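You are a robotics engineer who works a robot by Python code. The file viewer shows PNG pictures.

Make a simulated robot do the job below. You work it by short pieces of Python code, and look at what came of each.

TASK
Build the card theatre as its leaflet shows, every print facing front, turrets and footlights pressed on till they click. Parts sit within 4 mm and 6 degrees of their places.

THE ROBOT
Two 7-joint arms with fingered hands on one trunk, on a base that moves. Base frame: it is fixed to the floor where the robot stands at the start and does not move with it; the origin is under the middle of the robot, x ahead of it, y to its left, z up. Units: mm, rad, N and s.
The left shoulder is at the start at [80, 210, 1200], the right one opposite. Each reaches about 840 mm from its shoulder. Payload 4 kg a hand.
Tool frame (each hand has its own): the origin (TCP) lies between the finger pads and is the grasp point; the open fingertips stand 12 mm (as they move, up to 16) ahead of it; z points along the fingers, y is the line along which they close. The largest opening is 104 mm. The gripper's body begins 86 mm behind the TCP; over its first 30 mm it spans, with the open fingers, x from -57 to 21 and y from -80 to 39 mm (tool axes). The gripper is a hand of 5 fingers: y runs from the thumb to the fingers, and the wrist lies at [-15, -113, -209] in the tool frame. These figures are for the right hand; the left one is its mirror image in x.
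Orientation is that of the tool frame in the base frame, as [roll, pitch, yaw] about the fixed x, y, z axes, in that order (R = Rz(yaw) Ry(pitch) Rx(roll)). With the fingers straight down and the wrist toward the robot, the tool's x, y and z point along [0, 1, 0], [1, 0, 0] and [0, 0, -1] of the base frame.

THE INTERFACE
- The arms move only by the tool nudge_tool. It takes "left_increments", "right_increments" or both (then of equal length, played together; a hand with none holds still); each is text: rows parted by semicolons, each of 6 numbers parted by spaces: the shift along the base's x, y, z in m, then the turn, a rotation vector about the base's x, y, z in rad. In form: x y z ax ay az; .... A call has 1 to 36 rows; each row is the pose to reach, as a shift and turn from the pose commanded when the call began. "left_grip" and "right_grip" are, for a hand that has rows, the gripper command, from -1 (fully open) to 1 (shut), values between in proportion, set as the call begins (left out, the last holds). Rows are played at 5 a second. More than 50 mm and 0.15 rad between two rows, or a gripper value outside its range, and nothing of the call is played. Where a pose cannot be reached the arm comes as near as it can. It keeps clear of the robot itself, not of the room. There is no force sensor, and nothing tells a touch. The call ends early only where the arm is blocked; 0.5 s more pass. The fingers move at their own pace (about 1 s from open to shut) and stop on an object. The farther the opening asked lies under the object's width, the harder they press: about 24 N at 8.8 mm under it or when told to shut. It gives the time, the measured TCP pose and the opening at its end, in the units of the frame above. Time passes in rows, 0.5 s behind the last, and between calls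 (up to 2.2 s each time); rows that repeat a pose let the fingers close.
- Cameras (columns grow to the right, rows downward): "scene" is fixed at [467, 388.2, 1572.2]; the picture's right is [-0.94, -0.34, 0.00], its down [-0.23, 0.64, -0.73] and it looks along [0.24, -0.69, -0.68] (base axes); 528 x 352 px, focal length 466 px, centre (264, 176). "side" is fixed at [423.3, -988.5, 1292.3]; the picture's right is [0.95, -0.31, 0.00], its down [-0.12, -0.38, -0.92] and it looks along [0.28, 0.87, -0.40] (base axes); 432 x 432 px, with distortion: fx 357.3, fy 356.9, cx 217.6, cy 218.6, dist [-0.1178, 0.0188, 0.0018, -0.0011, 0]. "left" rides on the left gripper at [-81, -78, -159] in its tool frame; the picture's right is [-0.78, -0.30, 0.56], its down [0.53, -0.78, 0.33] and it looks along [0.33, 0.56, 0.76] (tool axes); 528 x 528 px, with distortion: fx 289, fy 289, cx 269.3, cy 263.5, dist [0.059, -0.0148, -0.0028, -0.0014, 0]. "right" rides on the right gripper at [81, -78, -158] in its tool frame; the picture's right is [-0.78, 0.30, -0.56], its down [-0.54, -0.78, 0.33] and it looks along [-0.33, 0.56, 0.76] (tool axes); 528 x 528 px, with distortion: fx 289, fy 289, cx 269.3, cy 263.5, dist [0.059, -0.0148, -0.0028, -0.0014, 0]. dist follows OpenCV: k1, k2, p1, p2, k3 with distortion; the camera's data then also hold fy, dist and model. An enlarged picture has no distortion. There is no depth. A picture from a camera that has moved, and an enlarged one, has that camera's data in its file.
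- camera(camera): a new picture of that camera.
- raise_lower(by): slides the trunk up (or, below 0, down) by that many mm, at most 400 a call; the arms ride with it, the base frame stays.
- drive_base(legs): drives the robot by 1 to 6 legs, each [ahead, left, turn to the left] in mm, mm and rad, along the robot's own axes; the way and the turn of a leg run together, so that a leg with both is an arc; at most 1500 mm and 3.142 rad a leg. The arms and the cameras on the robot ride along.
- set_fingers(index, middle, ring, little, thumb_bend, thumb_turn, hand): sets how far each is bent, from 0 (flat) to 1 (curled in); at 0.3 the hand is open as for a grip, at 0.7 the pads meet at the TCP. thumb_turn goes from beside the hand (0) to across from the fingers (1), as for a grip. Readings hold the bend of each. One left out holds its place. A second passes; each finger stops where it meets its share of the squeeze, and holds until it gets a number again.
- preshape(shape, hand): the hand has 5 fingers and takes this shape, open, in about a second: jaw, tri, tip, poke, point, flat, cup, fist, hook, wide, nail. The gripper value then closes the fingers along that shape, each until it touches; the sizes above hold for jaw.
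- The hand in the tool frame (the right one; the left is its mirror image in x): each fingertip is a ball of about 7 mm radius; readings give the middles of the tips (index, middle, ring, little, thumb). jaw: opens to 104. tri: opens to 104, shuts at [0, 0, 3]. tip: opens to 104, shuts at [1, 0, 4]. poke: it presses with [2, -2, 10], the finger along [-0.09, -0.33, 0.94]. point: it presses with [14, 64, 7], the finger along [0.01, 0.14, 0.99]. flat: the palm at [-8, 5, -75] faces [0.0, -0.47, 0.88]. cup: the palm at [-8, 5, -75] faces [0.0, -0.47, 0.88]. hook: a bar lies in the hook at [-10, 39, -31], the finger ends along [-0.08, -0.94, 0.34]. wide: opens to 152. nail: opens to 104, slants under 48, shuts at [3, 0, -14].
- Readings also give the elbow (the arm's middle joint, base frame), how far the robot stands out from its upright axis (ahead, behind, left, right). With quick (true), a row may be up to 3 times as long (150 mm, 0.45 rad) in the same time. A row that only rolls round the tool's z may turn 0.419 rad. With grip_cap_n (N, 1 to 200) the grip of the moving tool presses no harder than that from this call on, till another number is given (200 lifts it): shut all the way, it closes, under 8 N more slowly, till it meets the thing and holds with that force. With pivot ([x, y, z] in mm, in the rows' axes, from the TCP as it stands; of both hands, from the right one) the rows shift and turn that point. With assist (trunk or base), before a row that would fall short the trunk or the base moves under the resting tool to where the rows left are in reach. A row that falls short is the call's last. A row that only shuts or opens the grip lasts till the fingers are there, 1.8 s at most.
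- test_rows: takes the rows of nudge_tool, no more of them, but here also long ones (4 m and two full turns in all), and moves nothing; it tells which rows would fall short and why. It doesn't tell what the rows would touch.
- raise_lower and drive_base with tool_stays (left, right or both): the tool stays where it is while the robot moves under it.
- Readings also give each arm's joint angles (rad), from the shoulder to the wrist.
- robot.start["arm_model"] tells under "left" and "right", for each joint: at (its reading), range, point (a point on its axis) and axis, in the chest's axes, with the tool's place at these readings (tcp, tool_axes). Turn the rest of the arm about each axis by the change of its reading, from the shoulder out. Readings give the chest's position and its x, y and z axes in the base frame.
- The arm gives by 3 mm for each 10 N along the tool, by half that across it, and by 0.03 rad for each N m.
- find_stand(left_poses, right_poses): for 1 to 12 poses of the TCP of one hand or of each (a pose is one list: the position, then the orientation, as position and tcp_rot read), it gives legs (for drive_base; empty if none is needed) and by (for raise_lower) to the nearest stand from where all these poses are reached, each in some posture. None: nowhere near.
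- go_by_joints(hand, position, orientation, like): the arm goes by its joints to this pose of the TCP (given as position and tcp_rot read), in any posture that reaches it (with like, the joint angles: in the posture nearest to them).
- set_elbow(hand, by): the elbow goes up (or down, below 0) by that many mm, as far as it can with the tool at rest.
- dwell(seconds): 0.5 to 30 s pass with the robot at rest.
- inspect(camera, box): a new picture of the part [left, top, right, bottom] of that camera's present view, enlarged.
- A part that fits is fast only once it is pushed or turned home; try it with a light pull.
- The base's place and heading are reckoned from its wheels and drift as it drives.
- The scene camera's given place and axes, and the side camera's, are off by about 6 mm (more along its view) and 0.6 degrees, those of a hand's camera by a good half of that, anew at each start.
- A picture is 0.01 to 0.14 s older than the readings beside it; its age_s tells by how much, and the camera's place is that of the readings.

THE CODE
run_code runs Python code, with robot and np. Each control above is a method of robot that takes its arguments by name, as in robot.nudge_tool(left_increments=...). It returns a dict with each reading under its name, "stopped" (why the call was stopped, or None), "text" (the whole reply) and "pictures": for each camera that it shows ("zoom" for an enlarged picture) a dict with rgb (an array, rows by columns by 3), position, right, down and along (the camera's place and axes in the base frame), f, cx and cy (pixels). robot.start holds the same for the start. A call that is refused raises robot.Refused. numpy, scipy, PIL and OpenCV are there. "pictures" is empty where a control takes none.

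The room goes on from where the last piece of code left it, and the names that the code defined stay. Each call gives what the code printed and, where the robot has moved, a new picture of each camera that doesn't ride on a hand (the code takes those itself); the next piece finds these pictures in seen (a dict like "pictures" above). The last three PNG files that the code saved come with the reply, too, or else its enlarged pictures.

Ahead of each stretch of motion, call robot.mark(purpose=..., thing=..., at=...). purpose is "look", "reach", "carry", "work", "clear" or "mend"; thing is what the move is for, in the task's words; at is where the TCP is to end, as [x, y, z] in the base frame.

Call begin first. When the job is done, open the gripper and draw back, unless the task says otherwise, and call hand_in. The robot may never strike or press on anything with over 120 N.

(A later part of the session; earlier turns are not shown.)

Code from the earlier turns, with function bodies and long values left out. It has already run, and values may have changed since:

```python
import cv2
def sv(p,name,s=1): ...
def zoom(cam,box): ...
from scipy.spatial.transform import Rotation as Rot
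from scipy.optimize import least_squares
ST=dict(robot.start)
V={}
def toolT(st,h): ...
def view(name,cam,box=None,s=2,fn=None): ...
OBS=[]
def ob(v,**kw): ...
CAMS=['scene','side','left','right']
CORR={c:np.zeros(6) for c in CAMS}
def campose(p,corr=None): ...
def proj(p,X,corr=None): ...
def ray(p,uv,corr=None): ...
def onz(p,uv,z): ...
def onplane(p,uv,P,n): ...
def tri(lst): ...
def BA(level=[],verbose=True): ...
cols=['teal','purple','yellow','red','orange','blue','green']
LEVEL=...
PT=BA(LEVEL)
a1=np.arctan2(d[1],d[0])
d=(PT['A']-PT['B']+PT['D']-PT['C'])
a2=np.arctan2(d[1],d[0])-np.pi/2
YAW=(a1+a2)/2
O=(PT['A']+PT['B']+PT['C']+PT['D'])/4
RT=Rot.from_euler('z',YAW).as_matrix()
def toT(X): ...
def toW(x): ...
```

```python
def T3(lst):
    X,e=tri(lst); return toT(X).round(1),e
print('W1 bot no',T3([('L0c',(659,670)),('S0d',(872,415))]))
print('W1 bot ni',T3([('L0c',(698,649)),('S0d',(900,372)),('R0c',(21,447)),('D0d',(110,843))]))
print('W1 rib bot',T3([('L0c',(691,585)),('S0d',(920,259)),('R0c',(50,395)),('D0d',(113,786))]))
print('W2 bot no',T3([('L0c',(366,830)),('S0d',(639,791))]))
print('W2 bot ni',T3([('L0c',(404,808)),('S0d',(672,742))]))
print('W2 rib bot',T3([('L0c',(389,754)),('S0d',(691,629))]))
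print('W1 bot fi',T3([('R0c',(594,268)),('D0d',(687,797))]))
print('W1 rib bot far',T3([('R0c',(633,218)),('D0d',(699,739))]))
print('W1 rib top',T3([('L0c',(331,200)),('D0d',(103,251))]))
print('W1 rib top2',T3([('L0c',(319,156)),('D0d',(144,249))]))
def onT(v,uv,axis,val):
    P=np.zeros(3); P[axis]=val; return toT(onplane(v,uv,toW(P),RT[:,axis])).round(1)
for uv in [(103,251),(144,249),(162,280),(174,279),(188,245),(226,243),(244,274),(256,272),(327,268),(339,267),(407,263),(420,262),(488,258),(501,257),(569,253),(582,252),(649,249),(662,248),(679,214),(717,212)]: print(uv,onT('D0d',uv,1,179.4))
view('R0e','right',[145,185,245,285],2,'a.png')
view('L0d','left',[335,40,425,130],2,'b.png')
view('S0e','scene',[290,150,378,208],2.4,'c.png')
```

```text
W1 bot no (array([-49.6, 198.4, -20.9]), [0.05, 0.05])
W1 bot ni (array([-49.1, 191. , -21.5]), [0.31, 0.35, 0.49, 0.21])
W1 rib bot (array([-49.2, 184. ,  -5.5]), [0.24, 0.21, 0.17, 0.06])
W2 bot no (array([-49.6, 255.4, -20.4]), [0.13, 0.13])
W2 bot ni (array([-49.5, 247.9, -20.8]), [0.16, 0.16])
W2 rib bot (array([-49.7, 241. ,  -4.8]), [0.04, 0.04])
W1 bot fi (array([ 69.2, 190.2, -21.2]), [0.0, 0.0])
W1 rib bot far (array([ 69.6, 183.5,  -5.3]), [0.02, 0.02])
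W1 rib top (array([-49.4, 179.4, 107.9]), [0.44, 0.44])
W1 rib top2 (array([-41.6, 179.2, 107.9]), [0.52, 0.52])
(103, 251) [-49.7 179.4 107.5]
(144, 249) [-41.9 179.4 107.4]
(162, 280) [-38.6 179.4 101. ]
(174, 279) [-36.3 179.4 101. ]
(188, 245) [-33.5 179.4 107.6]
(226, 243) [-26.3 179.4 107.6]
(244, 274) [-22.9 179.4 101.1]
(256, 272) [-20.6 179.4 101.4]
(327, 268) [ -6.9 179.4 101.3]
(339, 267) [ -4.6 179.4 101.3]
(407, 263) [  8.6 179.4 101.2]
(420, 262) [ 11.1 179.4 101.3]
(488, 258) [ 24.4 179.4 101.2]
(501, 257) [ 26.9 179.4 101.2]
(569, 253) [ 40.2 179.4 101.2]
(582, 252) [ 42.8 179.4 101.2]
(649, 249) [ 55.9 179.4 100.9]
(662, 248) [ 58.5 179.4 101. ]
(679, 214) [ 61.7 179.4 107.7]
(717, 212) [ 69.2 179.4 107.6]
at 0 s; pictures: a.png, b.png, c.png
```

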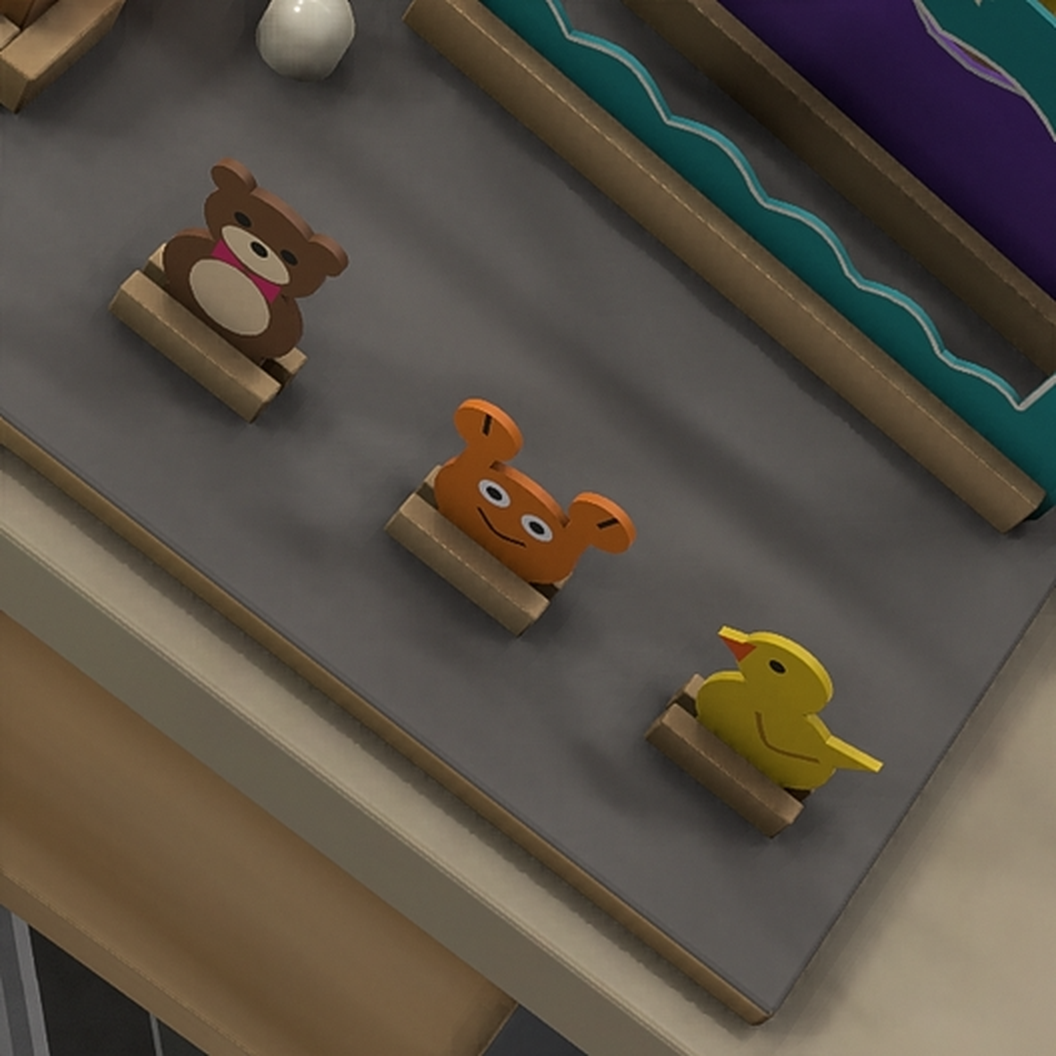

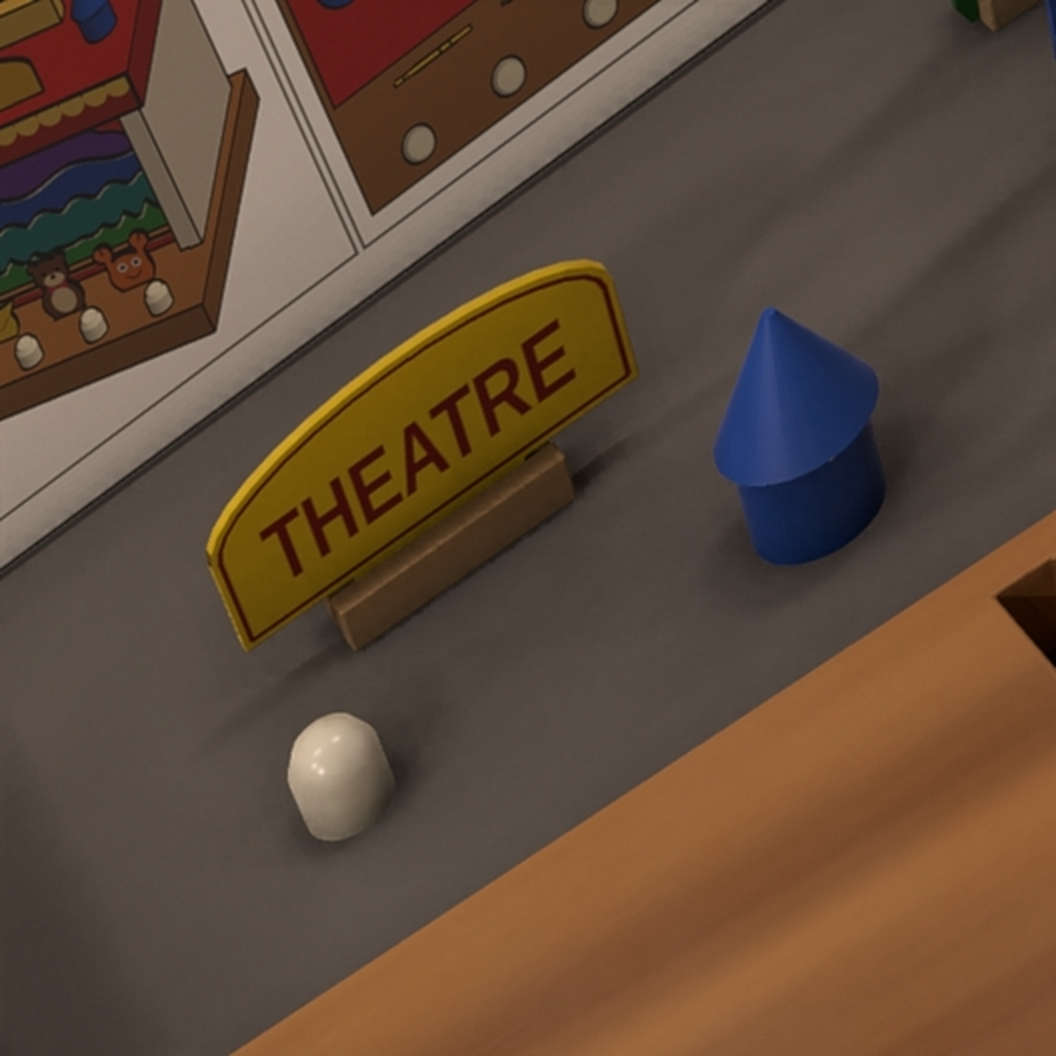

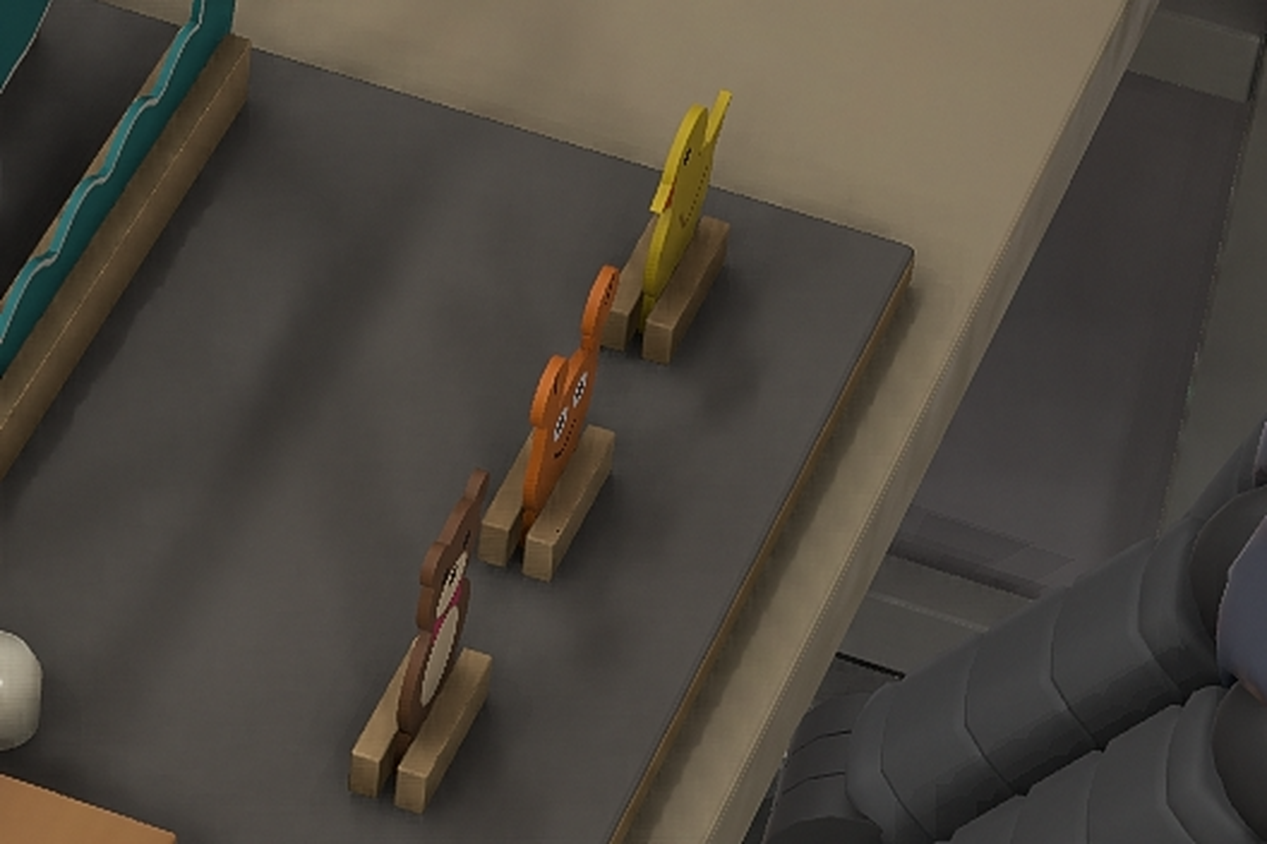

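```python
print('fig slots L0a',[onT('L0a',uv,2,0) for uv in [(338,678),(341,684),(401,642),(404,648),(483,595),(486,602),(551,558),(555,564),(639,508),(643,514),(714,466),(719,472)]])
print('fig slots R0a',[onT('R0a',uv,2,0) for uv in [(329,398),(336,394),(389,447),(396,443),(458,507),(464,503),(515,554),(521,550),(581,611),(587,607),(634,656),(640,652)]])
for i,l in enumerate([[('L0a',(338,749)),('R0a',(237,394)),('S0b',(700,597)),('D0a',(231,601))],[('L0a',(482,673)),('R0a',(368,503)),('S0b',(761,495)),('D0a',(248,660))],[('L0a',(636,590)),('R0a',(492,606)),('S0b',(819,400)),('D0a',(268,725))],[('L0a',(803,499)),('R0a',(612,706)),('S0b',(872,309)),('D0a',(289,796))]]): print('peg top',T3(l))
print('F1',T3([('L0a',(840,664)),('R0a',(490,785)),('S0b',(965,412)),('D0a',(162,848))]))
print('F2',T3([('L0a',(978,350)),('R0a',(797,817)),('S0b',(858,211)),('D0a',(426,951))]))
print('F3',T3([('L0a',(285,246)),('R0a',(815,332)),('S0b',(193,275))]))
print('F4',T3([('L0a',(26,577)),('R0a',(393,115)),('L0b',(719,531))]))
print('roof pegs',T3([('L0b',(659,188)),('R0d',(748,315)),('S0a',(538,158)),('D0a',(908,463))]),T3([('L0b',(325,429)),('S0a',(284,430)),('D0a',(799,331))]))
print('roof slot',[onT('S0a',uv,2,11.8) for uv in [(321,297),(326,300),(379,238),(385,240)]])
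print('handle top',[onT('S0a',uv,2,11.8+18) for uv in [(375,368),(396,379),(522,206),(544,215)]], T3([('R0d',(591,160)),('S0a',(522,206)),('D0a',(838,405))]))
print('roof bottom',T3([('R0d',(920,478)),('D0a',(1034,556))]),T3([('R0d',(937,435)),('D0a',(1038,533))]))
print('bear nose',T3([('R0e',(258,249)),('S0e',(451,573))]),'crab eyes',T3([('R0e',(494,494)),('S0e',(560,424))]),T3([('R0e',(536,527)),('S0e',(580,389))]),'duck eye',T3([('R0e',(777,666)),('S0e',(686,156))]))
print('sign corners',T3([('L0d',(248,652)),('R0a',(863,291)),('S0b',(101,238))]),T3([('L0d',(638,374)),('R0a',(998,415)),('S0b',(210,116))]))
AM=robot.start['arm_model']
def fk(h,q,full=False):
    m=AM[h]; R=np.eye(3); t=np.zeros(3); pts=[]; axs=[]
    for i in range(7):
        p=np.array(m['point'][i]); a=np.array(m['axis'][i]); a=a/np.linalg.norm(a)
        pts.append(R@p+t); axs.append(R@a)
        Ri=Rot.from_rotvec(a*(q[i]-m['at'][i])).as_matrix(); ti=p-Ri@p
        t=R@ti+t; R=R@Ri
    Rt=np.array(m['tool_axes']).T; U,_,Wt=np.linalg.svd(Rt); Rt=U@Wt
    P=R@np.array(m['tcp'])+t
    return (P,R@Rt,np.array(pts),np.array(axs)) if full else (P,R@Rt)
for h in ('left','right'):
    P,R,pts,axs=fk(h,ST[h+'_joint angles'],True); print(h,P+ST['chest position'],R.round(2)); print(np.linalg.norm(pts[3]-pts[1]),np.linalg.norm(pts[5]-pts[3]),(pts[5]-P)@R, axs[6]@R)
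```

```text
fig slots L0a [array([-48.5,  56.2,   0. ]), array([-51.1,  56.3,   0. ]), array([-48.3,  35.8,   0. ]), array([-50.8,  35.9,   0. ]), array([-48. ,  10.1,   0. ]), array([-50.8,  10.4,   0. ]), array([-48.4, -10.1,   0. ]), array([-51. , -10.1,   0. ]), array([-48.2, -35.5,   0. ]), array([-50.7, -35.4,   0. ]), array([-48.2, -56.2,   0. ]), array([-50.9, -56.3,   0. ])]
fig slots R0a [array([-51.1,  56.1,   0. ]), array([-48.1,  56.2,   0. ]), array([-50.5,  35.6,   0. ]), array([-47.5,  35.6,   0. ]), array([-50.9,  10.4,   0. ]), array([-48.1,  10.5,   0. ]), array([-50.5, -10.2,   0. ]), array([-47.6, -10.2,   0. ]), array([-50.8, -35.3,   0. ]), array([-47.9, -35.4,   0. ]), array([-50.8, -55.8,   0. ]), array([-47.8, -55.9,   0. ])]
peg top (array([-76.4,  65.5,   5.9]), [0.23, 0.56, 0.22, 0.19])
peg top (array([-76.7,  21.7,   6. ]), [0.17, 0.31, 0.35, 0.07])
peg top (array([-76.8, -21.8,   6. ]), [0.28, 0.41, 0.12, 0.23])
peg top (array([-76.7, -65.7,   6. ]), [0.28, 0.34, 0.36, 0.23])
F1 (array([-115.2,  -55.1,  -15. ]), [0.24, 0.21, 0.06, 0.32])
F2 (array([ -46.6, -124.6,  -14.8]), [0.25, 0.29, 0.09, 0.33])
F3 (array([147.2,   3.1, -15.1]), [0.01, 0.1, 0.11])
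F4 (array([ 75.5, 135.5, -14.7]), [0.16, 0.03, 0.19])
roof pegs (array([184.4, 105.9,  18.3]), [0.27, 0.29, 0.28, 0.29]) (array([187.5, 241.1,  17.8]), [0.27, 0.68, 0.44])
roof slot [array([218.6, 187.9,  11.8]), array([216.2, 188.2,  11.8]), array([217.5, 157.6,  11.8]), array([215. , 157.4,  11.8])]
handle top [array([169.3, 213.2,  29.8]), array([160. , 213.8,  29.8]), array([168.1, 134.1,  29.8]), array([158.6, 134.1,  29.8])] (array([166.8, 134.9,  31. ]), [0.18, 0.45, 0.6])
roof bottom (array([226.9,  81.3, -12.5]), [0.11, 0.11]) (array([227.9,  81.3,  -2.4]), [0.83, 0.83])
bear nose (array([-111.9, -149. ,   17.1]), [0.15, 0.15]) crab eyes (array([-111.6, -202.2,    3.9]), [0.09, 0.09]) (array([-111.8, -211. ,    4.3]), [0.13, 0.13]) duck eye (array([-112.5, -256.2,   19.2]), [0.08, 0.08])
sign corners (array([183. ,   4.9, -12. ]), [0.38, 0.24, 0.62]) (array([183.1, -64.3, -11.4]), [0.64, 1.27, 0.64])
left [ 425.972  -32.107 1108.784] [[ 0.  1.  0.]
 [ 1. -0. -0.]
 [-0.  0. -1.]]
300.6429433363709 300.7294465332694 [  15.073 -113.377 -209.23 ] [ 0.    -0.602 -0.799]
right [ 357.791 -442.969 1133.152] [[ 0.  1.  0.]
 [ 1. -0. -0.]
 [-0.  0. -1.]]
300.6464387271487 300.61817980214056 [ -14.916 -113.479 -209.241] [-0.     0.602  0.799]
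at 0 s; pictures: none, as the robot has not moved
```

```python
R0T=np.array([[0,1,0],[1,0,0],[0,0,-1.]]).T
def ori(psi=0,tx=0,ty=0):
    # tool orientation in world: yaw psi (deg) from theatre u-axis; then tilts about tool x and tool y (deg)
    return RT@Rot.from_euler('z',psi,degrees=True).as_matrix()@R0T@Rot.from_euler('XY',[tx,ty],degrees=True).as_matrix()
def rodr(a,th):
    K=np.array([[0,-a[2],a[1]],[a[2],0,-a[0]],[-a[1],a[0],0]]); return np.eye(3)+np.sin(th)*K+(1-np.cos(th))*K@K
_M={}
for h in AM:
    m=AM[h]; Rt=np.array(m['tool_axes']).T; U,_,Wt=np.linalg.svd(Rt)
    _M[h]=(np.array(m['point']),np.array(m['axis'])/np.linalg.norm(m['axis'],axis=1)[:,None],np.array(m['at']),np.array(m['tcp']),U@Wt,np.array(m['range']))
def fk2(h,q):
    pt,ax,at,tcp,Rt,_=_M[h]; R=np.eye(3); t=np.zeros(3); pts=np.zeros((7,3)); axs=np.zeros((7,3))
    for i in range(7):
        pts[i]=R@pt[i]+t; axs[i]=R@ax[i]; Ri=rodr(ax[i],q[i]-at[i]); t=R@(pt[i]-Ri@pt[i])+t; R=R@Ri
    return R@tcp+t,R@Rt,pts,axs
def rv(R): return cv2.Rodrigues(R)[0].ravel()
def ik(h,P,R,q0,it=60,center=0.1):
    rng=_M[h][5]; q=np.array(q0,float); mid=rng.mean(1); half=(rng[:,1]-rng[:,0])/2
    for k in range(it):
        p,r,pts,axs=fk2(h,q); e=np.r_[(P-p)/300,rv(R@r.T)]
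        J=np.vstack([np.cross(axs,p-pts).T/300,axs.T]); Ji=J.T@np.linalg.inv(J@J.T+1e-3*np.eye(6))
        g=-((q-mid)/half)**5/half
        dq=Ji@e+(center*(np.eye(7)-Ji@J)@g*3 if k<it-8 else 0)
        n=np.abs(dq).max()
        if n>.4: dq*=.4/n
        q=np.clip(q+dq,rng[:,0],rng[:,1])
    p,r,pts,axs=fk2(h,q)
    return q,np.linalg.norm(P-p),np.linalg.norm(rv(R@r.T)),np.minimum(q-rng[:,0],rng[:,1]-q).min(),pts
def chestT(u,v,z,yaw=0):
    c=toW([u,v,0]); c[2]=z; return c,RT@Rot.from_euler('z',yaw,degrees=True).as_matrix()
def ikT(h,C,xT,R,q0,**k):
    return ik(h,(toW(xT)-C[0])@C[1],C[1].T@R,q0,**k)
print('robot in T',toT([0,0,834]))
def follow(h,C,path,q0,n=6):
    # path: list of (xT,psi,tx,ty)
    q=np.array(q0); out=[]
    q=ikT(h,C,path[0][0],ori(*path[0][1:]),q)[0]
    for a,b in zip([path[0]]+path[:-1],path):
        worst=0;mm=9
        for t in np.linspace(0,1,n+1)[1:]:
            x=np.array(a[0])*(1-t)+np.array(b[0])*t; an=np.array(a[1:])*(1-t)+np.array(b[1:])*t
            q,ep,er,mg,pts=ikT(h,C,x,ori(*an),q,it=16); worst=max(worst,ep+300*er); mm=min(mm,mg)
        out.append((round(worst,1),round(mm,2),q.round(2),toT(C[1]@pts[3]+C[0]).round(0)))
    return out
qL=np.array(ST['left_joint angles']); qR=np.array(ST['right_joint angles'])
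import time; t0=time.time()
for cu in (-430,):
  for cv in (0,):
    for cz in (1250,1350,1450):
        C=chestT(cu,cv,cz); print('chest',cu,cv,cz)
        for nm,h,q,path in [('wall L -90>+90','left',qL,[([0,150,200],0,0,0),([10,189,100],-90,0,0),([10,189,150],-90,0,0),([22,0,150],0,0,0),([22,-82,105],90,0,0)]),
                  ('wall L +90>-90','left',qL,[([0,150,200],0,0,0),([10,189,100],90,0,0),([10,189,150],90,0,0),([22,0,150],0,0,0),([22,-82,105],-90,0,0)]),
                  ('roof L 0>-180','left',qL,[([0,150,200],0,0,0),([164,174,22],0,0,0),([164,174,170],0,0,0),([100,100,170],-90,0,0),([22,0,140],-180,0,0)]),
                  ('roof R 0>180','right',qR,[([0,0,200],0,0,0),([164,174,22],0,0,0),([164,174,170],0,0,0),([100,100,170],90,0,0),([22,0,140],180,0,0)]),
                  ('cards R','right',qR,[([0,-200,200],0,0,0),([212,-208,85],0,0,0),([212,-208,240],0,0,0),([69,0,240],0,0,0),([-25,0,240],0,0,0),([-25,0,120],0,0,0)])]:
            print('  ',nm,[(a,b) for a,b,c,d in follow(h,C,path,q)])
print(time.time()-t0)
```

```text
robot in T [-729.716  127.145   -0.014]
chest -430 0 1250
   wall L -90>+90 [(np.float64(0.0), np.float64(0.39)), (np.float64(0.0), np.float64(0.14)), (np.float64(0.0), np.float64(0.19)), (np.float64(0.0), np.float64(0.32)), (np.float64(0.0), np.float64(0.24))]
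   wall L +90>-90 [(np.float64(0.0), np.float64(0.39)), (np.float64(0.0), np.float64(0.42)), (np.float64(0.0), np.float64(0.6)), (np.float64(0.0), np.float64(0.28)), (np.float64(0.0), np.float64(0.27))]
   roof L 0>-180 [(np.float64(0.0), np.float64(0.39)), (np.float64(0.0), np.float64(0.5)), (np.float64(0.0), np.float64(0.75)), (np.float64(0.0), np.float64(0.09)), (np.float64(20.5), np.float64(0.0))]
   roof R 0>180 [(np.float64(0.0), np.float64(0.43)), (np.float64(0.0), np.float64(0.42)), (np.float64(0.0), np.float64(0.5)), (np.float64(0.0), np.float64(0.74)), (np.float64(0.0), np.float64(0.08))]
   cards R [(np.float64(0.0), np.float64(0.37)), (np.float64(0.0), np.float64(0.51)), (np.float64(0.0), np.float64(0.72)), (np.float64(0.0), np.float64(0.42)), (np.float64(0.0), np.float64(0.36)), (np.float64(0.0), np.float64(0.39))]
chest -430 0 1350
   wall L -90>+90 [(np.float64(0.0), np.float64(0.45)), (np.float64(0.0), np.float64(0.06)), (np.float64(0.0), np.float64(0.04)), (np.float64(0.0), np.float64(0.22)), (np.float64(0.0), np.float64(0.09))]
   wall L +90>-90 [(np.float64(0.0), np.float64(0.45)), (np.float64(0.0), np.float64(0.27)), (np.float64(0.0), np.float64(0.3)), (np.float64(0.0), np.float64(0.26)), (np.float64(0.0), np.float64(0.44))]
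   roof L 0>-180 [(np.float64(0.0), np.float64(0.45)), (np.float64(0.0), np.float64(0.58)), (np.float64(0.0), np.float64(0.74)), (np.float64(0.0), np.float64(0.14)), (np.float64(0.0), np.float64(0.0))]
   roof R 0>180 [(np.float64(0.0), np.float64(0.3)), (np.float64(327.3), np.float64(0.0)), (np.float64(76.2), np.float64(0.0)), (np.float64(0.0), np.float64(0.79)), (np.float64(0.0), np.float64(0.17))]
   cards R [(np.float64(0.0), np.float64(0.46)), (np.float64(0.0), np.float64(0.55)), (np.float64(0.0), np.float64(0.69)), (np.float64(0.0), np.float64(0.34)), (np.float64(0.0), np.float64(0.21)), (np.float64(0.0), np.float64(0.28))]
chest -430 0 1450
   wall L -90>+90 [(np.float64(0.0), np.float64(0.68)), (np.float64(0.0), np.float64(0.32)), (np.float64(0.0), np.float64(0.21)), (np.float64(0.0), np.float64(0.4)), (np.float64(298.1), np.float64(0.0))]
   wall L +90>-90 [(np.float64(0.0), np.float64(0.68)), (np.float64(0.0), np.float64(0.4)), (np.float64(0.0), np.float64(0.36)), (np.float64(0.0), np.float64(0.43)), (np.float64(0.0), np.float64(0.78))]
   roof L 0>-180 [(np.float64(0.0), np.float64(0.68)), (np.float64(0.0), np.float64(0.6)), (np.float64(0.0), np.float64(0.74)), (np.float64(0.0), np.float64(0.4)), (np.float64(24.3), np.float64(0.0))]
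   roof R 0>180 [(np.float64(0.0), np.float64(0.52)), (np.float64(461.1), np.float64(0.0)), (np.float64(453.4), np.float64(0.0)), (np.float64(334.2), np.float64(0.0)), (np.float64(405.4), np.float64(0.0))]
   cards R [(np.float64(0.0), np.float64(0.67)), (np.float64(0.0), np.float64(0.63)), (np.float64(0.0), np.float64(0.74)), (np.float64(0.0), np.float64(0.58)), (np.float64(0.0), np.float64(0.49)), (np.float64(0.0), np.float64(0.56))]
5.403968334197998
at 0 s; pictures: none, as the robot has not moved
```

```python
def summ(o): return ' '.join(f"{m:.2f}" if e<1 else 'XX' for e,m,_,_ in o)
paths=[('wallL L','left',qL,[([0,150,200],0,0,0),([10,246,100],-90,0,0),([10,246,150],-90,0,0),([22,82,105],-90,0,0)]),
 ('wallR L','left',qL,[([0,150,200],0,0,0),([10,189,100],-90,0,0),([10,189,150],-90,0,0),([22,0,150],0,0,0),([22,-82,130],90,0,0),([22,-82,100],90,0,0)]),
 ('wallR R','right',qR,[([0,0,200],0,0,0),([10,189,150],-90,0,0),([10,189,100],-90,0,0),([22,0,150],0,0,0),([22,-82,105],90,0,0)]),
 ('roof L','left',qL,[([0,150,200],0,0,0),([164,174,22],0,0,0),([164,174,170],0,0,0),([100,100,170],-90,0,0),([22,0,160],-180,0,0),([22,0,140],-180,0,0)]),
 ('roof L2','left',qL,[([0,150,200],0,0,0),([100,170,200],-90,0,0),([164,174,170],-180,0,0),([164,174,22],-180,0,0),([164,174,170],-180,0,0),([100,100,170],-90,0,0),([22,0,140],0,0,0)]),
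 ('roof L3','left',qL,[([0,150,200],0,0,0),([100,170,200],90,0,0),([164,174,170],180,0,0),([164,174,22],180,0,0),([164,174,170],180,0,0),([100,100,170],90,0,0),([22,0,140],0,0,0)]),
 ('roof R','right',qR,[([0,0,200],0,0,0),([164,174,22],0,0,0),([164,174,170],0,0,0),([100,100,170],90,0,0),([22,0,140],180,0,0)]),
 ('cards R','right',qR,[([0,-200,200],0,0,0),([212,-208,85],0,0,0),([212,-208,240],0,0,0),([69,0,240],0,0,0),([-25,0,240],0,0,0),([-25,0,120],0,0,0),([-111,-256,10],0,0,0)])]
for cu,cv,cz in [(-430,20,1320),(-400,20,1320),(-400,60,1380),(-380,20,1400),(-420,-20,1400)]:
    C=chestT(cu,cv,cz); print('chest',cu,cv,cz)
    for nm,h,q,path in paths: print('  ',nm,summ(follow(h,C,path,q)))
view('D0e','side',[0,130,220,432],1.8,'a.png')
view('S0f','scene',[250,30,528,352],1.8,'b.png')
```

```text
chest -430 20 1320
   wallL L 0.36 XX XX 0.21
   wallR L 0.36 0.01 0.00 0.21 XX 0.05
   wallR R 0.34 XX XX 0.18 0.45
   roof L 0.36 0.49 0.68 0.08 XX 0.04
   roof L2 0.36 XX XX XX XX XX 0.40
   roof L3 0.36 0.36 XX XX XX XX 0.24
   roof R 0.34 0.23 0.37 0.83 0.15
   cards R 0.42 0.54 0.71 0.38 0.38 0.42 XX
chest -400 20 1320
   wallL L 0.31 XX XX 0.23
   wallR L 0.31 XX XX 0.19 XX 0.02
   wallR R 0.27 0.05 XX 0.13 XX
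   roof L 0.31 0.45 0.61 0.06 XX 0.13
   roof L2 0.31 XX XX XX XX XX 0.35
   roof L3 0.31 0.27 XX XX XX XX 0.10
   roof R 0.27 0.48 0.59 0.79 0.21
   cards R 0.32 0.43 0.57 0.25 0.25 0.37 XX
chest -400 60 1380
   wallL L 0.49 0.11 0.04 0.12
   wallR L 0.49 0.21 0.12 0.32 XX XX
   wallR R 0.46 XX XX 0.15 0.19
   roof L 0.49 0.63 0.77 0.28 0.08 0.11
   roof L2 0.49 0.10 XX XX XX XX 0.53
   roof L3 0.49 0.21 XX XX XX XX 0.17
   roof R 0.46 0.41 0.54 0.78 0.24
   cards R 0.45 0.59 0.67 0.36 0.28 0.39 0.61
chest -380 20 1400
   wallL L 0.43 0.07 XX 0.06
   wallR L 0.43 0.17 0.07 0.29 0.13 0.17
   wallR R 0.60 XX XX XX 0.50
   roof L 0.43 0.57 0.81 0.24 0.06 0.13
   roof L2 0.43 0.04 XX XX XX XX 0.60
   roof L3 0.43 0.18 XX XX XX XX XX
   roof R 0.60 XX XX XX XX
   cards R 0.40 0.55 0.68 0.37 0.30 0.40 0.48
chest -420 -20 1400
   wallL L 0.52 0.09 0.02 0.09
   wallR L 0.52 0.15 0.07 0.25 0.15 0.17
   wallR R 0.43 XX XX XX 0.51
   roof L 0.52 0.67 0.86 0.22 0.02 0.07
   roof L2 0.52 0.07 XX XX XX XX 0.54
   roof L3 0.52 0.35 XX XX XX XX 0.25
   roof R 0.43 XX XX 0.63 0.21
   cards R 0.52 0.67 0.88 0.47 0.28 0.34 XX
at 0 s; pictures: a.png, b.png
```

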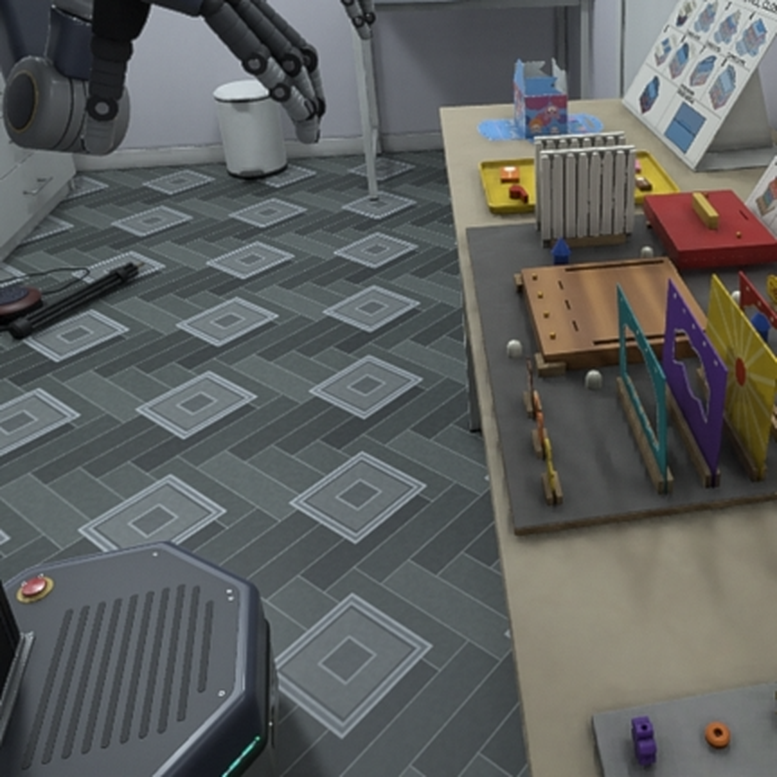

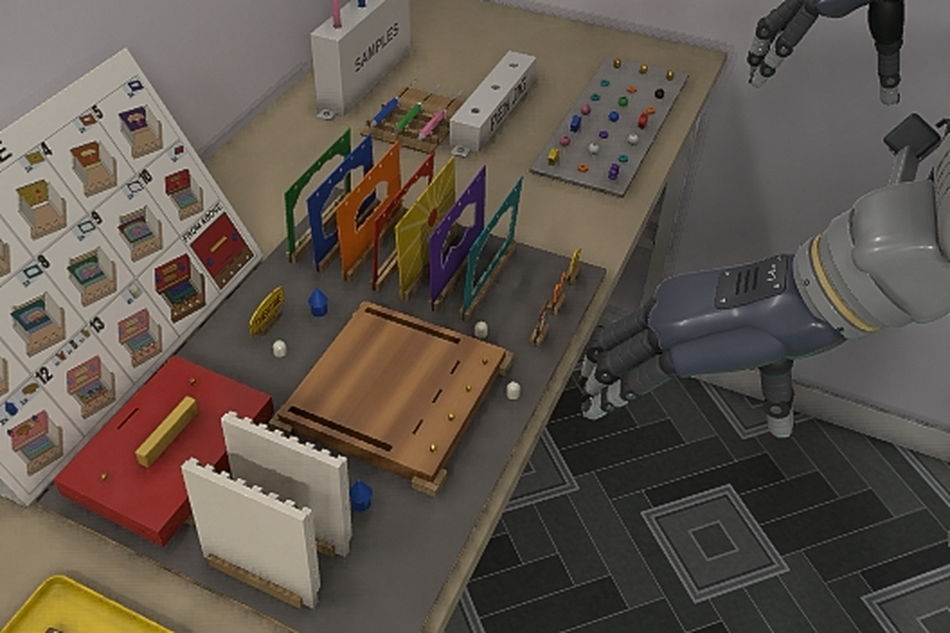

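```python
print('leg foot',toT(onz('D0e',(474,431),0)),'base front',[onz('D0e',uv,330).round() for uv in [(170,541),(255,580),(270,630)]],'table edge',toT(onz('D0e',(510,600),807)))
def wrap(a): return (a+np.pi)%(2*np.pi)-np.pi
def sub1(a,p,q):
    p=p-a*(a@p); q=q-a*(a@q); return np.arctan2(a@np.cross(p,q),p@q)
def dec3(a1,a2,a3,R):
    # R=rot(a1)rot(a2)rot(a3)
    p=a3; q=R@a3; c=a1@a2; al=(c*(a2@p)-a1@q)/(c*c-1); be=(c*(a1@q)-a2@p)/(c*c-1); cr=np.cross(a1,a2)
    g2=(1-al*al-be*be-2*al*be*c)/(cr@cr); out=[]
    if g2<0: g2=0
    for s in (1,-1):
        z=al*a1+be*a2+s*np.sqrt(g2)*cr; t2=sub1(a2,p,z); t1=sub1(a1,z,q)
        Rr=(rodr(a1,t1)@rodr(a2,t2)).T@R; t3=sub1(a3,a2,Rr@a2); out.append((t1,t2,t3))
    return out
_T={}
for h in AM:
    pt,ax,at,tcp,Rt,rng=_M[h]; qs=np.linspace(rng[3,0],rng[3,1],300)
    Ws=np.array([rodr(ax[3],q-at[3])@(pt[5]-pt[3])+pt[3]-pt[1] for q in qs]); d=np.linalg.norm(Ws,axis=1); i=d.argmax()
    _T[h]=(qs[i:][::-1],d[i:][::-1])
def ikall(h,P,R,n=36):
    pt,ax,at,tcp,Rt,rng=_M[h]; Ra=R@Rt.T; W=P+Ra@(pt[5]-tcp)-pt[1]; d=np.linalg.norm(W)
    qs,ds=_T[h]
    if d>ds[-1] or d<ds[0]: return []
    q4=np.interp(d,ds,qs); R4=rodr(ax[3],q4-at[3]); W0=R4@(pt[5]-pt[3])+pt[3]-pt[1]
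    w=W/d; w0=W0/np.linalg.norm(W0); e0=pt[3]-pt[1]; e0=e0-w0*(w0@e0); e0/=np.linalg.norm(e0); F0=np.stack([w0,e0,np.cross(w0,e0)],1)
    dn=np.array([0,0,-1.]); dn=dn-w*(w@dn); dn/=np.linalg.norm(dn); out=[]
    for ph in np.linspace(-np.pi,np.pi,n,endpoint=False):
        e=rodr(w,ph)@dn; Rs=np.stack([w,e,np.cross(w,e)],1)@F0.T
        for s in dec3(ax[0],ax[1],ax[2],Rs):
            qa=wrap(np.array(s)+at[:3])
            if (qa<rng[:3,0]).any() or (qa>rng[:3,1]).any(): continue
            for wv in dec3(ax[4],ax[5],ax[6],(Rs@R4).T@Ra):
                q=np.r_[qa,q4,wrap(np.array(wv)+at[4:])]; mg=np.minimum(q-rng[:,0],rng[:,1]-q).min()
                if mg>0: out.append((round(np.degrees(ph)),q,mg,Rs@(pt[3]-pt[1])+pt[1]))
    return out
def reach(h,C,xT,R,n=36,sgn=-1):
    o=[s for s in ikall(h,(toW(xT)-C[0])@C[1],C[1].T@R,n) if np.sign(s[1][5])==sgn or sgn==0]
    return o
def rs(o):
    if not o: return 'none'
    b=max(o,key=lambda s:s[2]); return f"ph {min(s[0] for s in o)}..{max(s[0] for s in o)} n{len(o)} best {b[0]} m{b[2]:.2f} {b[1].round(2)}"
print([ (s[0],s[1].round(2)) for s in ikall('left',fk2('left',qL)[0]-[0,0,5],fk2('left',qL)[1])][:8])
for cu,cv,cz in [(-430,20,1320),(-430,20,1420),(-450,60,1380)]:
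    C=chestT(cu,cv,cz); print('chest',cu,cv,cz)
    for h,x,a in [('left',[10,246,100],-90),('left',[10,189,150],-90),('left',[22,82,105],-90),('left',[22,-82,105],90),('right',[10,189,100],-90),('right',[22,-82,105],90),('left',[10,189,100],90),('left',[22,-82,105],-90),('right',[164,174,22],0),('right',[22,0,140],180),('left',[22,0,140],180),('right',[-111,-256,10],0),('right',[22,0,240],0)]:
        print('  ',h,x,a,rs(reach(h,C,x,ori(a))))
```

```text
leg foot [-126.838  897.793 -834.014] base front [array([134., 141., 330.]), array([258.,  22., 330.]), array([280., -74., 330.])] table edge [-154.44  -358.45   -27.014]
[(-110, array([-1.75,  2.05,  1.51,  1.79, -2.01, -0.88, -0.07])), (-100, array([-1.73,  1.91,  1.4 ,  1.79, -1.86, -1.01, -0.13])), (-90, array([-1.7 ,  1.78,  1.3 ,  1.79, -1.74, -1.14, -0.16])), (-90, array([-1.7 ,  1.78,  1.3 ,  1.79,  1.4 ,  1.14,  2.98])), (-80, array([-1.66,  1.65,  1.2 ,  1.79, -1.62, -1.27, -0.18])), (-80, array([-1.66,  1.65,  1.2 ,  1.79,  1.52,  1.27,  2.96])), (-70, array([-1.6 ,  1.52,  1.09,  1.79, -1.51, -1.41, -0.18])), (-70, array([-1.6 ,  1.52,  1.09,  1.79,  1.63,  1.41,  2.97]))]
chest -430 20 1320
   left [10, 246, 100] -90 ph -140..130 n22 best 80 m0.78 [ 1.09  1.15 -1.73  1.39  1.82 -1.18 -1.4 ]
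   left [10, 189, 150] -90 ph -140..130 n20 best 80 m0.86 [ 1.    1.22 -1.68  1.54  1.81 -1.14 -1.16]
   left [22, 82, 105] -90 ph -140..130 n28 best 70 m0.95 [ 0.7   1.04 -1.61  1.43  1.57 -1.06 -0.97]
   left [22, -82, 105] 90 ph -140..140 n29 best -120 m0.31 [-1.03  1.36  2.13  0.35 -2.51 -1.64  2.36]
   right [10, 189, 100] -90 none
   right [22, -82, 105] 90 ph -130..140 n28 best -70 m0.89 [ 0.82  1.03 -1.61  1.44  1.61 -1.11 -1.08]
   left [10, 189, 100] 90 ph -130..140 n20 best -90 m0.66 [-1.21  1.25  1.87  1.46 -1.95 -1.11  1.49]
   left [22, -82, 105] -90 ph -140..130 n28 best 70 m1.05 [ 0.18  1.07 -1.51  1.21  1.47 -0.91 -0.68]
   right [164, 174, 22] 0 ph -140..120 n27 best -130 m0.23 [-0.6   1.21 -2.31  0.26  1.47 -0.72  1.32]
   right [22, 0, 140] 180 ph -140..-60 n9 best -120 m0.36 [-0.08  1.51 -2.14  0.73  2.4  -1.65 -2.48]
   left [22, 0, 140] 180 ph -140..140 n16 best 120 m0.32 [-0.22  1.48 -2.14  0.58  2.43 -1.69 -2.46]
   right [-111, -256, 10] 0 ph -100..90 n21 best -20 m0.63 [-0.04 -0.5   0.35  1.93  0.4  -0.85 -0.39]
   right [22, 0, 240] 0 ph -140..140 n33 best -100 m0.52 [ 0.35  1.64 -1.77  1.91  0.92 -1.39  1.68]
chest -430 20 1420
   left [10, 246, 100] -90 ph -130..130 n27 best 70 m0.83 [ 1.04  0.89 -1.66  1.13  1.65 -1.16 -1.59]
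   left [10, 189, 150] -90 ph -140..130 n28 best 70 m0.88 [ 0.98  0.95 -1.68  1.34  1.62 -1.12 -1.33]
   left [22, 82, 105] -90 ph -130..120 n26 best 60 m1.00 [ 0.65  0.79 -1.54  1.18  1.44 -1.01 -1.21]
   left [22, -82, 105] 90 none
   right [10, 189, 100] -90 none
   right [22, -82, 105] 90 ph -120..130 n26 best -60 m0.93 [ 0.77  0.79 -1.54  1.19  1.47 -1.07 -1.31]
   left [10, 189, 100] 90 ph -130..130 n27 best -80 m0.70 [-1.17  0.97  1.84  1.21 -1.77 -1.1   1.65]
   left [22, -82, 105] -90 ph -140..120 n27 best 30 m0.91 [-0.08  0.63 -0.8   0.95  1.   -1.05 -1.05]
   right [164, 174, 22] 0 none
   right [22, 0, 140] 180 ph -140..140 n29 best -120 m0.37 [-0.21  1.26 -2.16  0.41  2.35 -1.61 -2.63]
   left [22, 0, 140] 180 ph -140..140 n29 best -130 m0.11 [-0.53  1.21  2.29  0.14 -2.   -1.72 -2.77]
   right [-111, -256, 10] 0 ph -120..40 n17 best 0 m0.76 [ 0.58 -0.39 -0.    1.56  0.55 -0.69 -0.92]
   right [22, 0, 240] 0 ph -140..140 n35 best -90 m0.66 [ 0.36  1.32 -1.9   1.8   0.57 -1.34  1.69]
chest -450 60 1380
   left [10, 246, 100] -90 ph -140..130 n28 best 70 m0.85 [ 0.94  0.95 -1.63  1.21  1.65 -1.15 -1.43]
   left [10, 189, 150] -90 ph -140..130 n28 best 70 m0.88 [ 0.85  1.02 -1.61  1.37  1.63 -1.13 -1.18]
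   left [22, 82, 105] -90 ph -140..120 n27 best 60 m0.97 [ 0.5   0.87 -1.45  1.18  1.44 -1.04 -1.08]
   left [22, -82, 105] 90 none
   right [10, 189, 100] -90 none
   right [22, -82, 105] 90 ph -130..140 n28 best -70 m0.90 [ 0.82  0.96 -1.61  1.2   1.65 -1.1  -1.34]
   left [10, 189, 100] 90 ph -130..140 n28 best -80 m0.70 [-1.17  1.05  1.74  1.17 -1.82 -1.23  1.69]
   left [22, -82, 105] -90 ph -140..120 n27 best 20 m0.83 [-0.31  0.72 -0.49  0.86  0.85 -1.15 -1.03]
   right [164, 174, 22] 0 none
   right [22, 0, 140] 180 ph -140..-40 n11 best -120 m0.35 [-0.08  1.36 -2.16  0.53  2.32 -1.66 -2.64]
   left [22, 0, 140] 180 none
   right [-111, -256, 10] 0 ph -110..100 n25 best 0 m0.86 [ 0.7  -0.29 -0.    1.64  0.52 -0.9  -0.93]
   right [22, 0, 240] 0 ph -150..140 n35 best -90 m0.68 [ 0.51  1.39 -1.82  1.86  0.67 -1.32  1.54]
at 0 s; pictures: none, as the robot has not moved
```

```python
from scipy.spatial.transform import Slerp
def upd(r):
    for k,v in r.items():
        if k not in ('pictures','text'): ST[k]=v
    return r
def fmt(rows): return '; '.join(' '.join(f'{x:.5f}' for x in r) for r in rows)
def rowsfrom(P0,R0,poses): return [np.r_[(P-P0)/1000,rv(R@R0.T)] for P,R in poses]
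def test_virtual(h,C,path):
    c0=np.array(ST['chest position']); P0,R0=toolT(ST,h); poses=[]
    for x,*a in path:
        poses.append((C[1].T@(toW(x)-C[0])+c0, C[1].T@ori(*a)))
    rows=[np.r_[(P-P0)/1000,Rot.from_matrix(R@R0.T).as_rotvec()] for P,R in poses]
    return robot.test_rows(**{h+'_increments':fmt(rows)})['text']
C=chestT(-400,0,1340)
print(test_virtual('left',C,[([0,150,200],0),([10,189,150],-90),([10,189,100],-90),([10,189,150],-90),([22,60,160],0),([22,-82,140],90),([22,-82,100],90)]))
print(test_virtual('left',C,[([0,150,200],0),([10,189,150],90),([10,189,100],90),([10,189,150],90),([22,60,160],0),([22,-82,140],-90),([22,-82,100],-90)]))
print(test_virtual('left',C,[([0,150,200],0),([164,174,22],0),([164,174,170],0),([100,100,170],-90),([22,0,170],-179),([22,0,140],-179)]))
print(test_virtual('right',C,[([0,-100,200],0),([164,174,100],0),([164,174,22],0),([164,174,170],0),([100,100,170],90),([22,0,170],179),([22,0,140],179)]))
```

```text
every row is in reach
left fingertips at the last pose, as now bent (base frame): [[430.0, -25.0, 789.0], [413.0, -24.0, 788.0], [396.0, -23.0, 792.0], [381.0, -26.0, 811.0], [424.0, -142.0, 790.0]]
every row is in reach
left fingertips at the last pose, as now bent (base frame): [[418.0, -141.0, 789.0], [435.0, -142.0, 788.0], [452.0, -143.0, 792.0], [467.0, -140.0, 811.0], [424.0, -24.0, 790.0]]
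every row is in reach
left fingertips at the last pose, as now bent (base frame): [[366.0, 4.0, 829.0], [366.0, -13.0, 828.0], [365.0, -30.0, 832.0], [368.0, -45.0, 851.0], [483.0, 0.0, 830.0]]
right hand would fall short: row 2, 3, 4, 5, 6, 7 (row 2: the arm would meet the other arm; short by 249.0 mm and 0.0 rad; another posture of the arm reaches the last pose; with assist the robot looks for a place from which the rows are in reach)
right fingertips at the last pose, as now bent (base frame): [[365.0, -6.0, 831.0], [364.0, 11.0, 830.0], [365.0, 28.0, 834.0], [367.0, 43.0, 853.0], [482.0, -2.0, 832.0]]
at 0 s; pictures: scene, side
```

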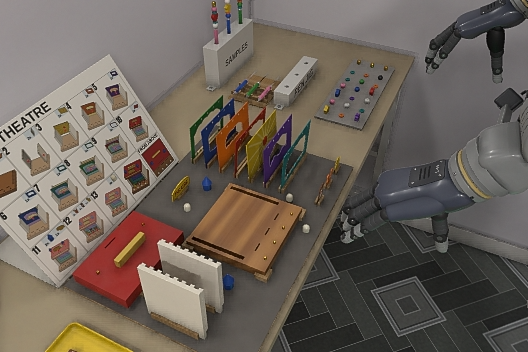

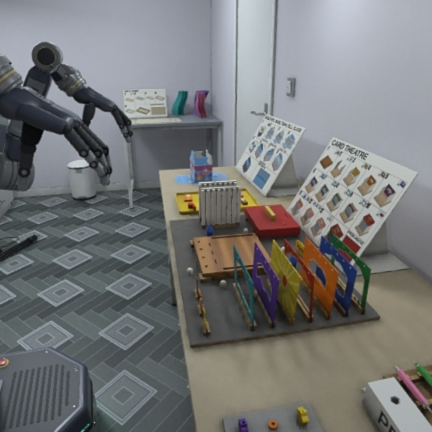

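```python
tg=toW([-405,0,0])[:2]; cur=np.array(ST['robot x, y, heading']); th=YAW
leg=Rot.from_euler('z',-th/2).as_matrix()[:2,:2]@(tg-cur[:2])
print(tg,leg)
robot.mark(purpose='reach',thing='side walls of the theatre',at=[float(x) for x in toW([17,-33,405])])
r=upd(robot.raise_lower(by=130))
r=upd(robot.drive_base(legs=[[float(leg[0]),float(leg[1]),float(th)]])); print(r['text'])
view('L1','left',None,2,'a.png'); view('R1','right',None,2,'b.png')
for n in ('L1','R1'): print({k:v for k,v in V[n].items() if k in('position','right','down','along')})
```

```text
[ 306.968 -165.46 ] [ 312.064 -145.733]
clock: 5.1
left_position: [732.3, -252.5, 1238.3]
left_tcp_rot: [-3.141, -0.002, 1.452]
left_finger_gap: 103.7
left_shape: jaw
left_bend: [0.3, 0.3, 0.3, 0.3, 0.3, 0.97]
left_fingertips: [[-5.8, 58.1, 3.1], [11.3, 59.4, 4.0], [28.5, 59.6, 1.0], [43.0, 57.0, -19.1], [0.5, -58.0, 1.3]]
left_joint angles: [-1.133, 1.098, 0.435, 1.787, -0.969, -2.016, 0.019]
left_elbow: [488.9, -218.6, 1177.1]
right_position: [614.9, -652.8, 1261.1]
right_tcp_rot: [-3.139, -0.001, 1.452]
right_finger_gap: 103.7
right_shape: jaw
right_bend: [0.3, 0.3, 0.3, 0.3, 0.3, 0.97]
right_fingertips: [[6.1, 59.2, 3.5], [-10.9, 58.5, 4.5], [-28.5, 58.9, 0.4], [-43.2, 57.2, -19.0], [-0.1, -58.9, 1.3]]
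right_joint angles: [1.428, 1.199, -0.501, 1.848, 1.278, -2.014, 0.017]
right_elbow: [362.2, -660.0, 1205.6]
trunk travel left (down, up): [-705.0, 135.0]
robot x, y, heading: [310.1, -167.2, -0.118]
stands out: [503.0, 270.0, 294.0, 550.0]
chest position: [313.0, -170.5, 1329.3]
chest axes: [[0.9929, -0.1191, -0.0022], [0.1191, 0.9929, 0.0023], [0.0019, -0.0025, 1.0]]
{'position': array([ 644.3, -325.2, 1396.2]), 'right': array([-0.387, -0.735, -0.557]), 'down': array([-0.709,  0.624, -0.33 ]), 'along': array([ 0.59 ,  0.268, -0.762])}
{'position': array([ 548.4, -565.2, 1420. ]), 'right': array([ 0.202, -0.807,  0.555]), 'down': array([-0.836, -0.437, -0.331]), 'along': array([ 0.51 , -0.397, -0.763])}
at 5 s; pictures: scene, side, a.png, b.png
```

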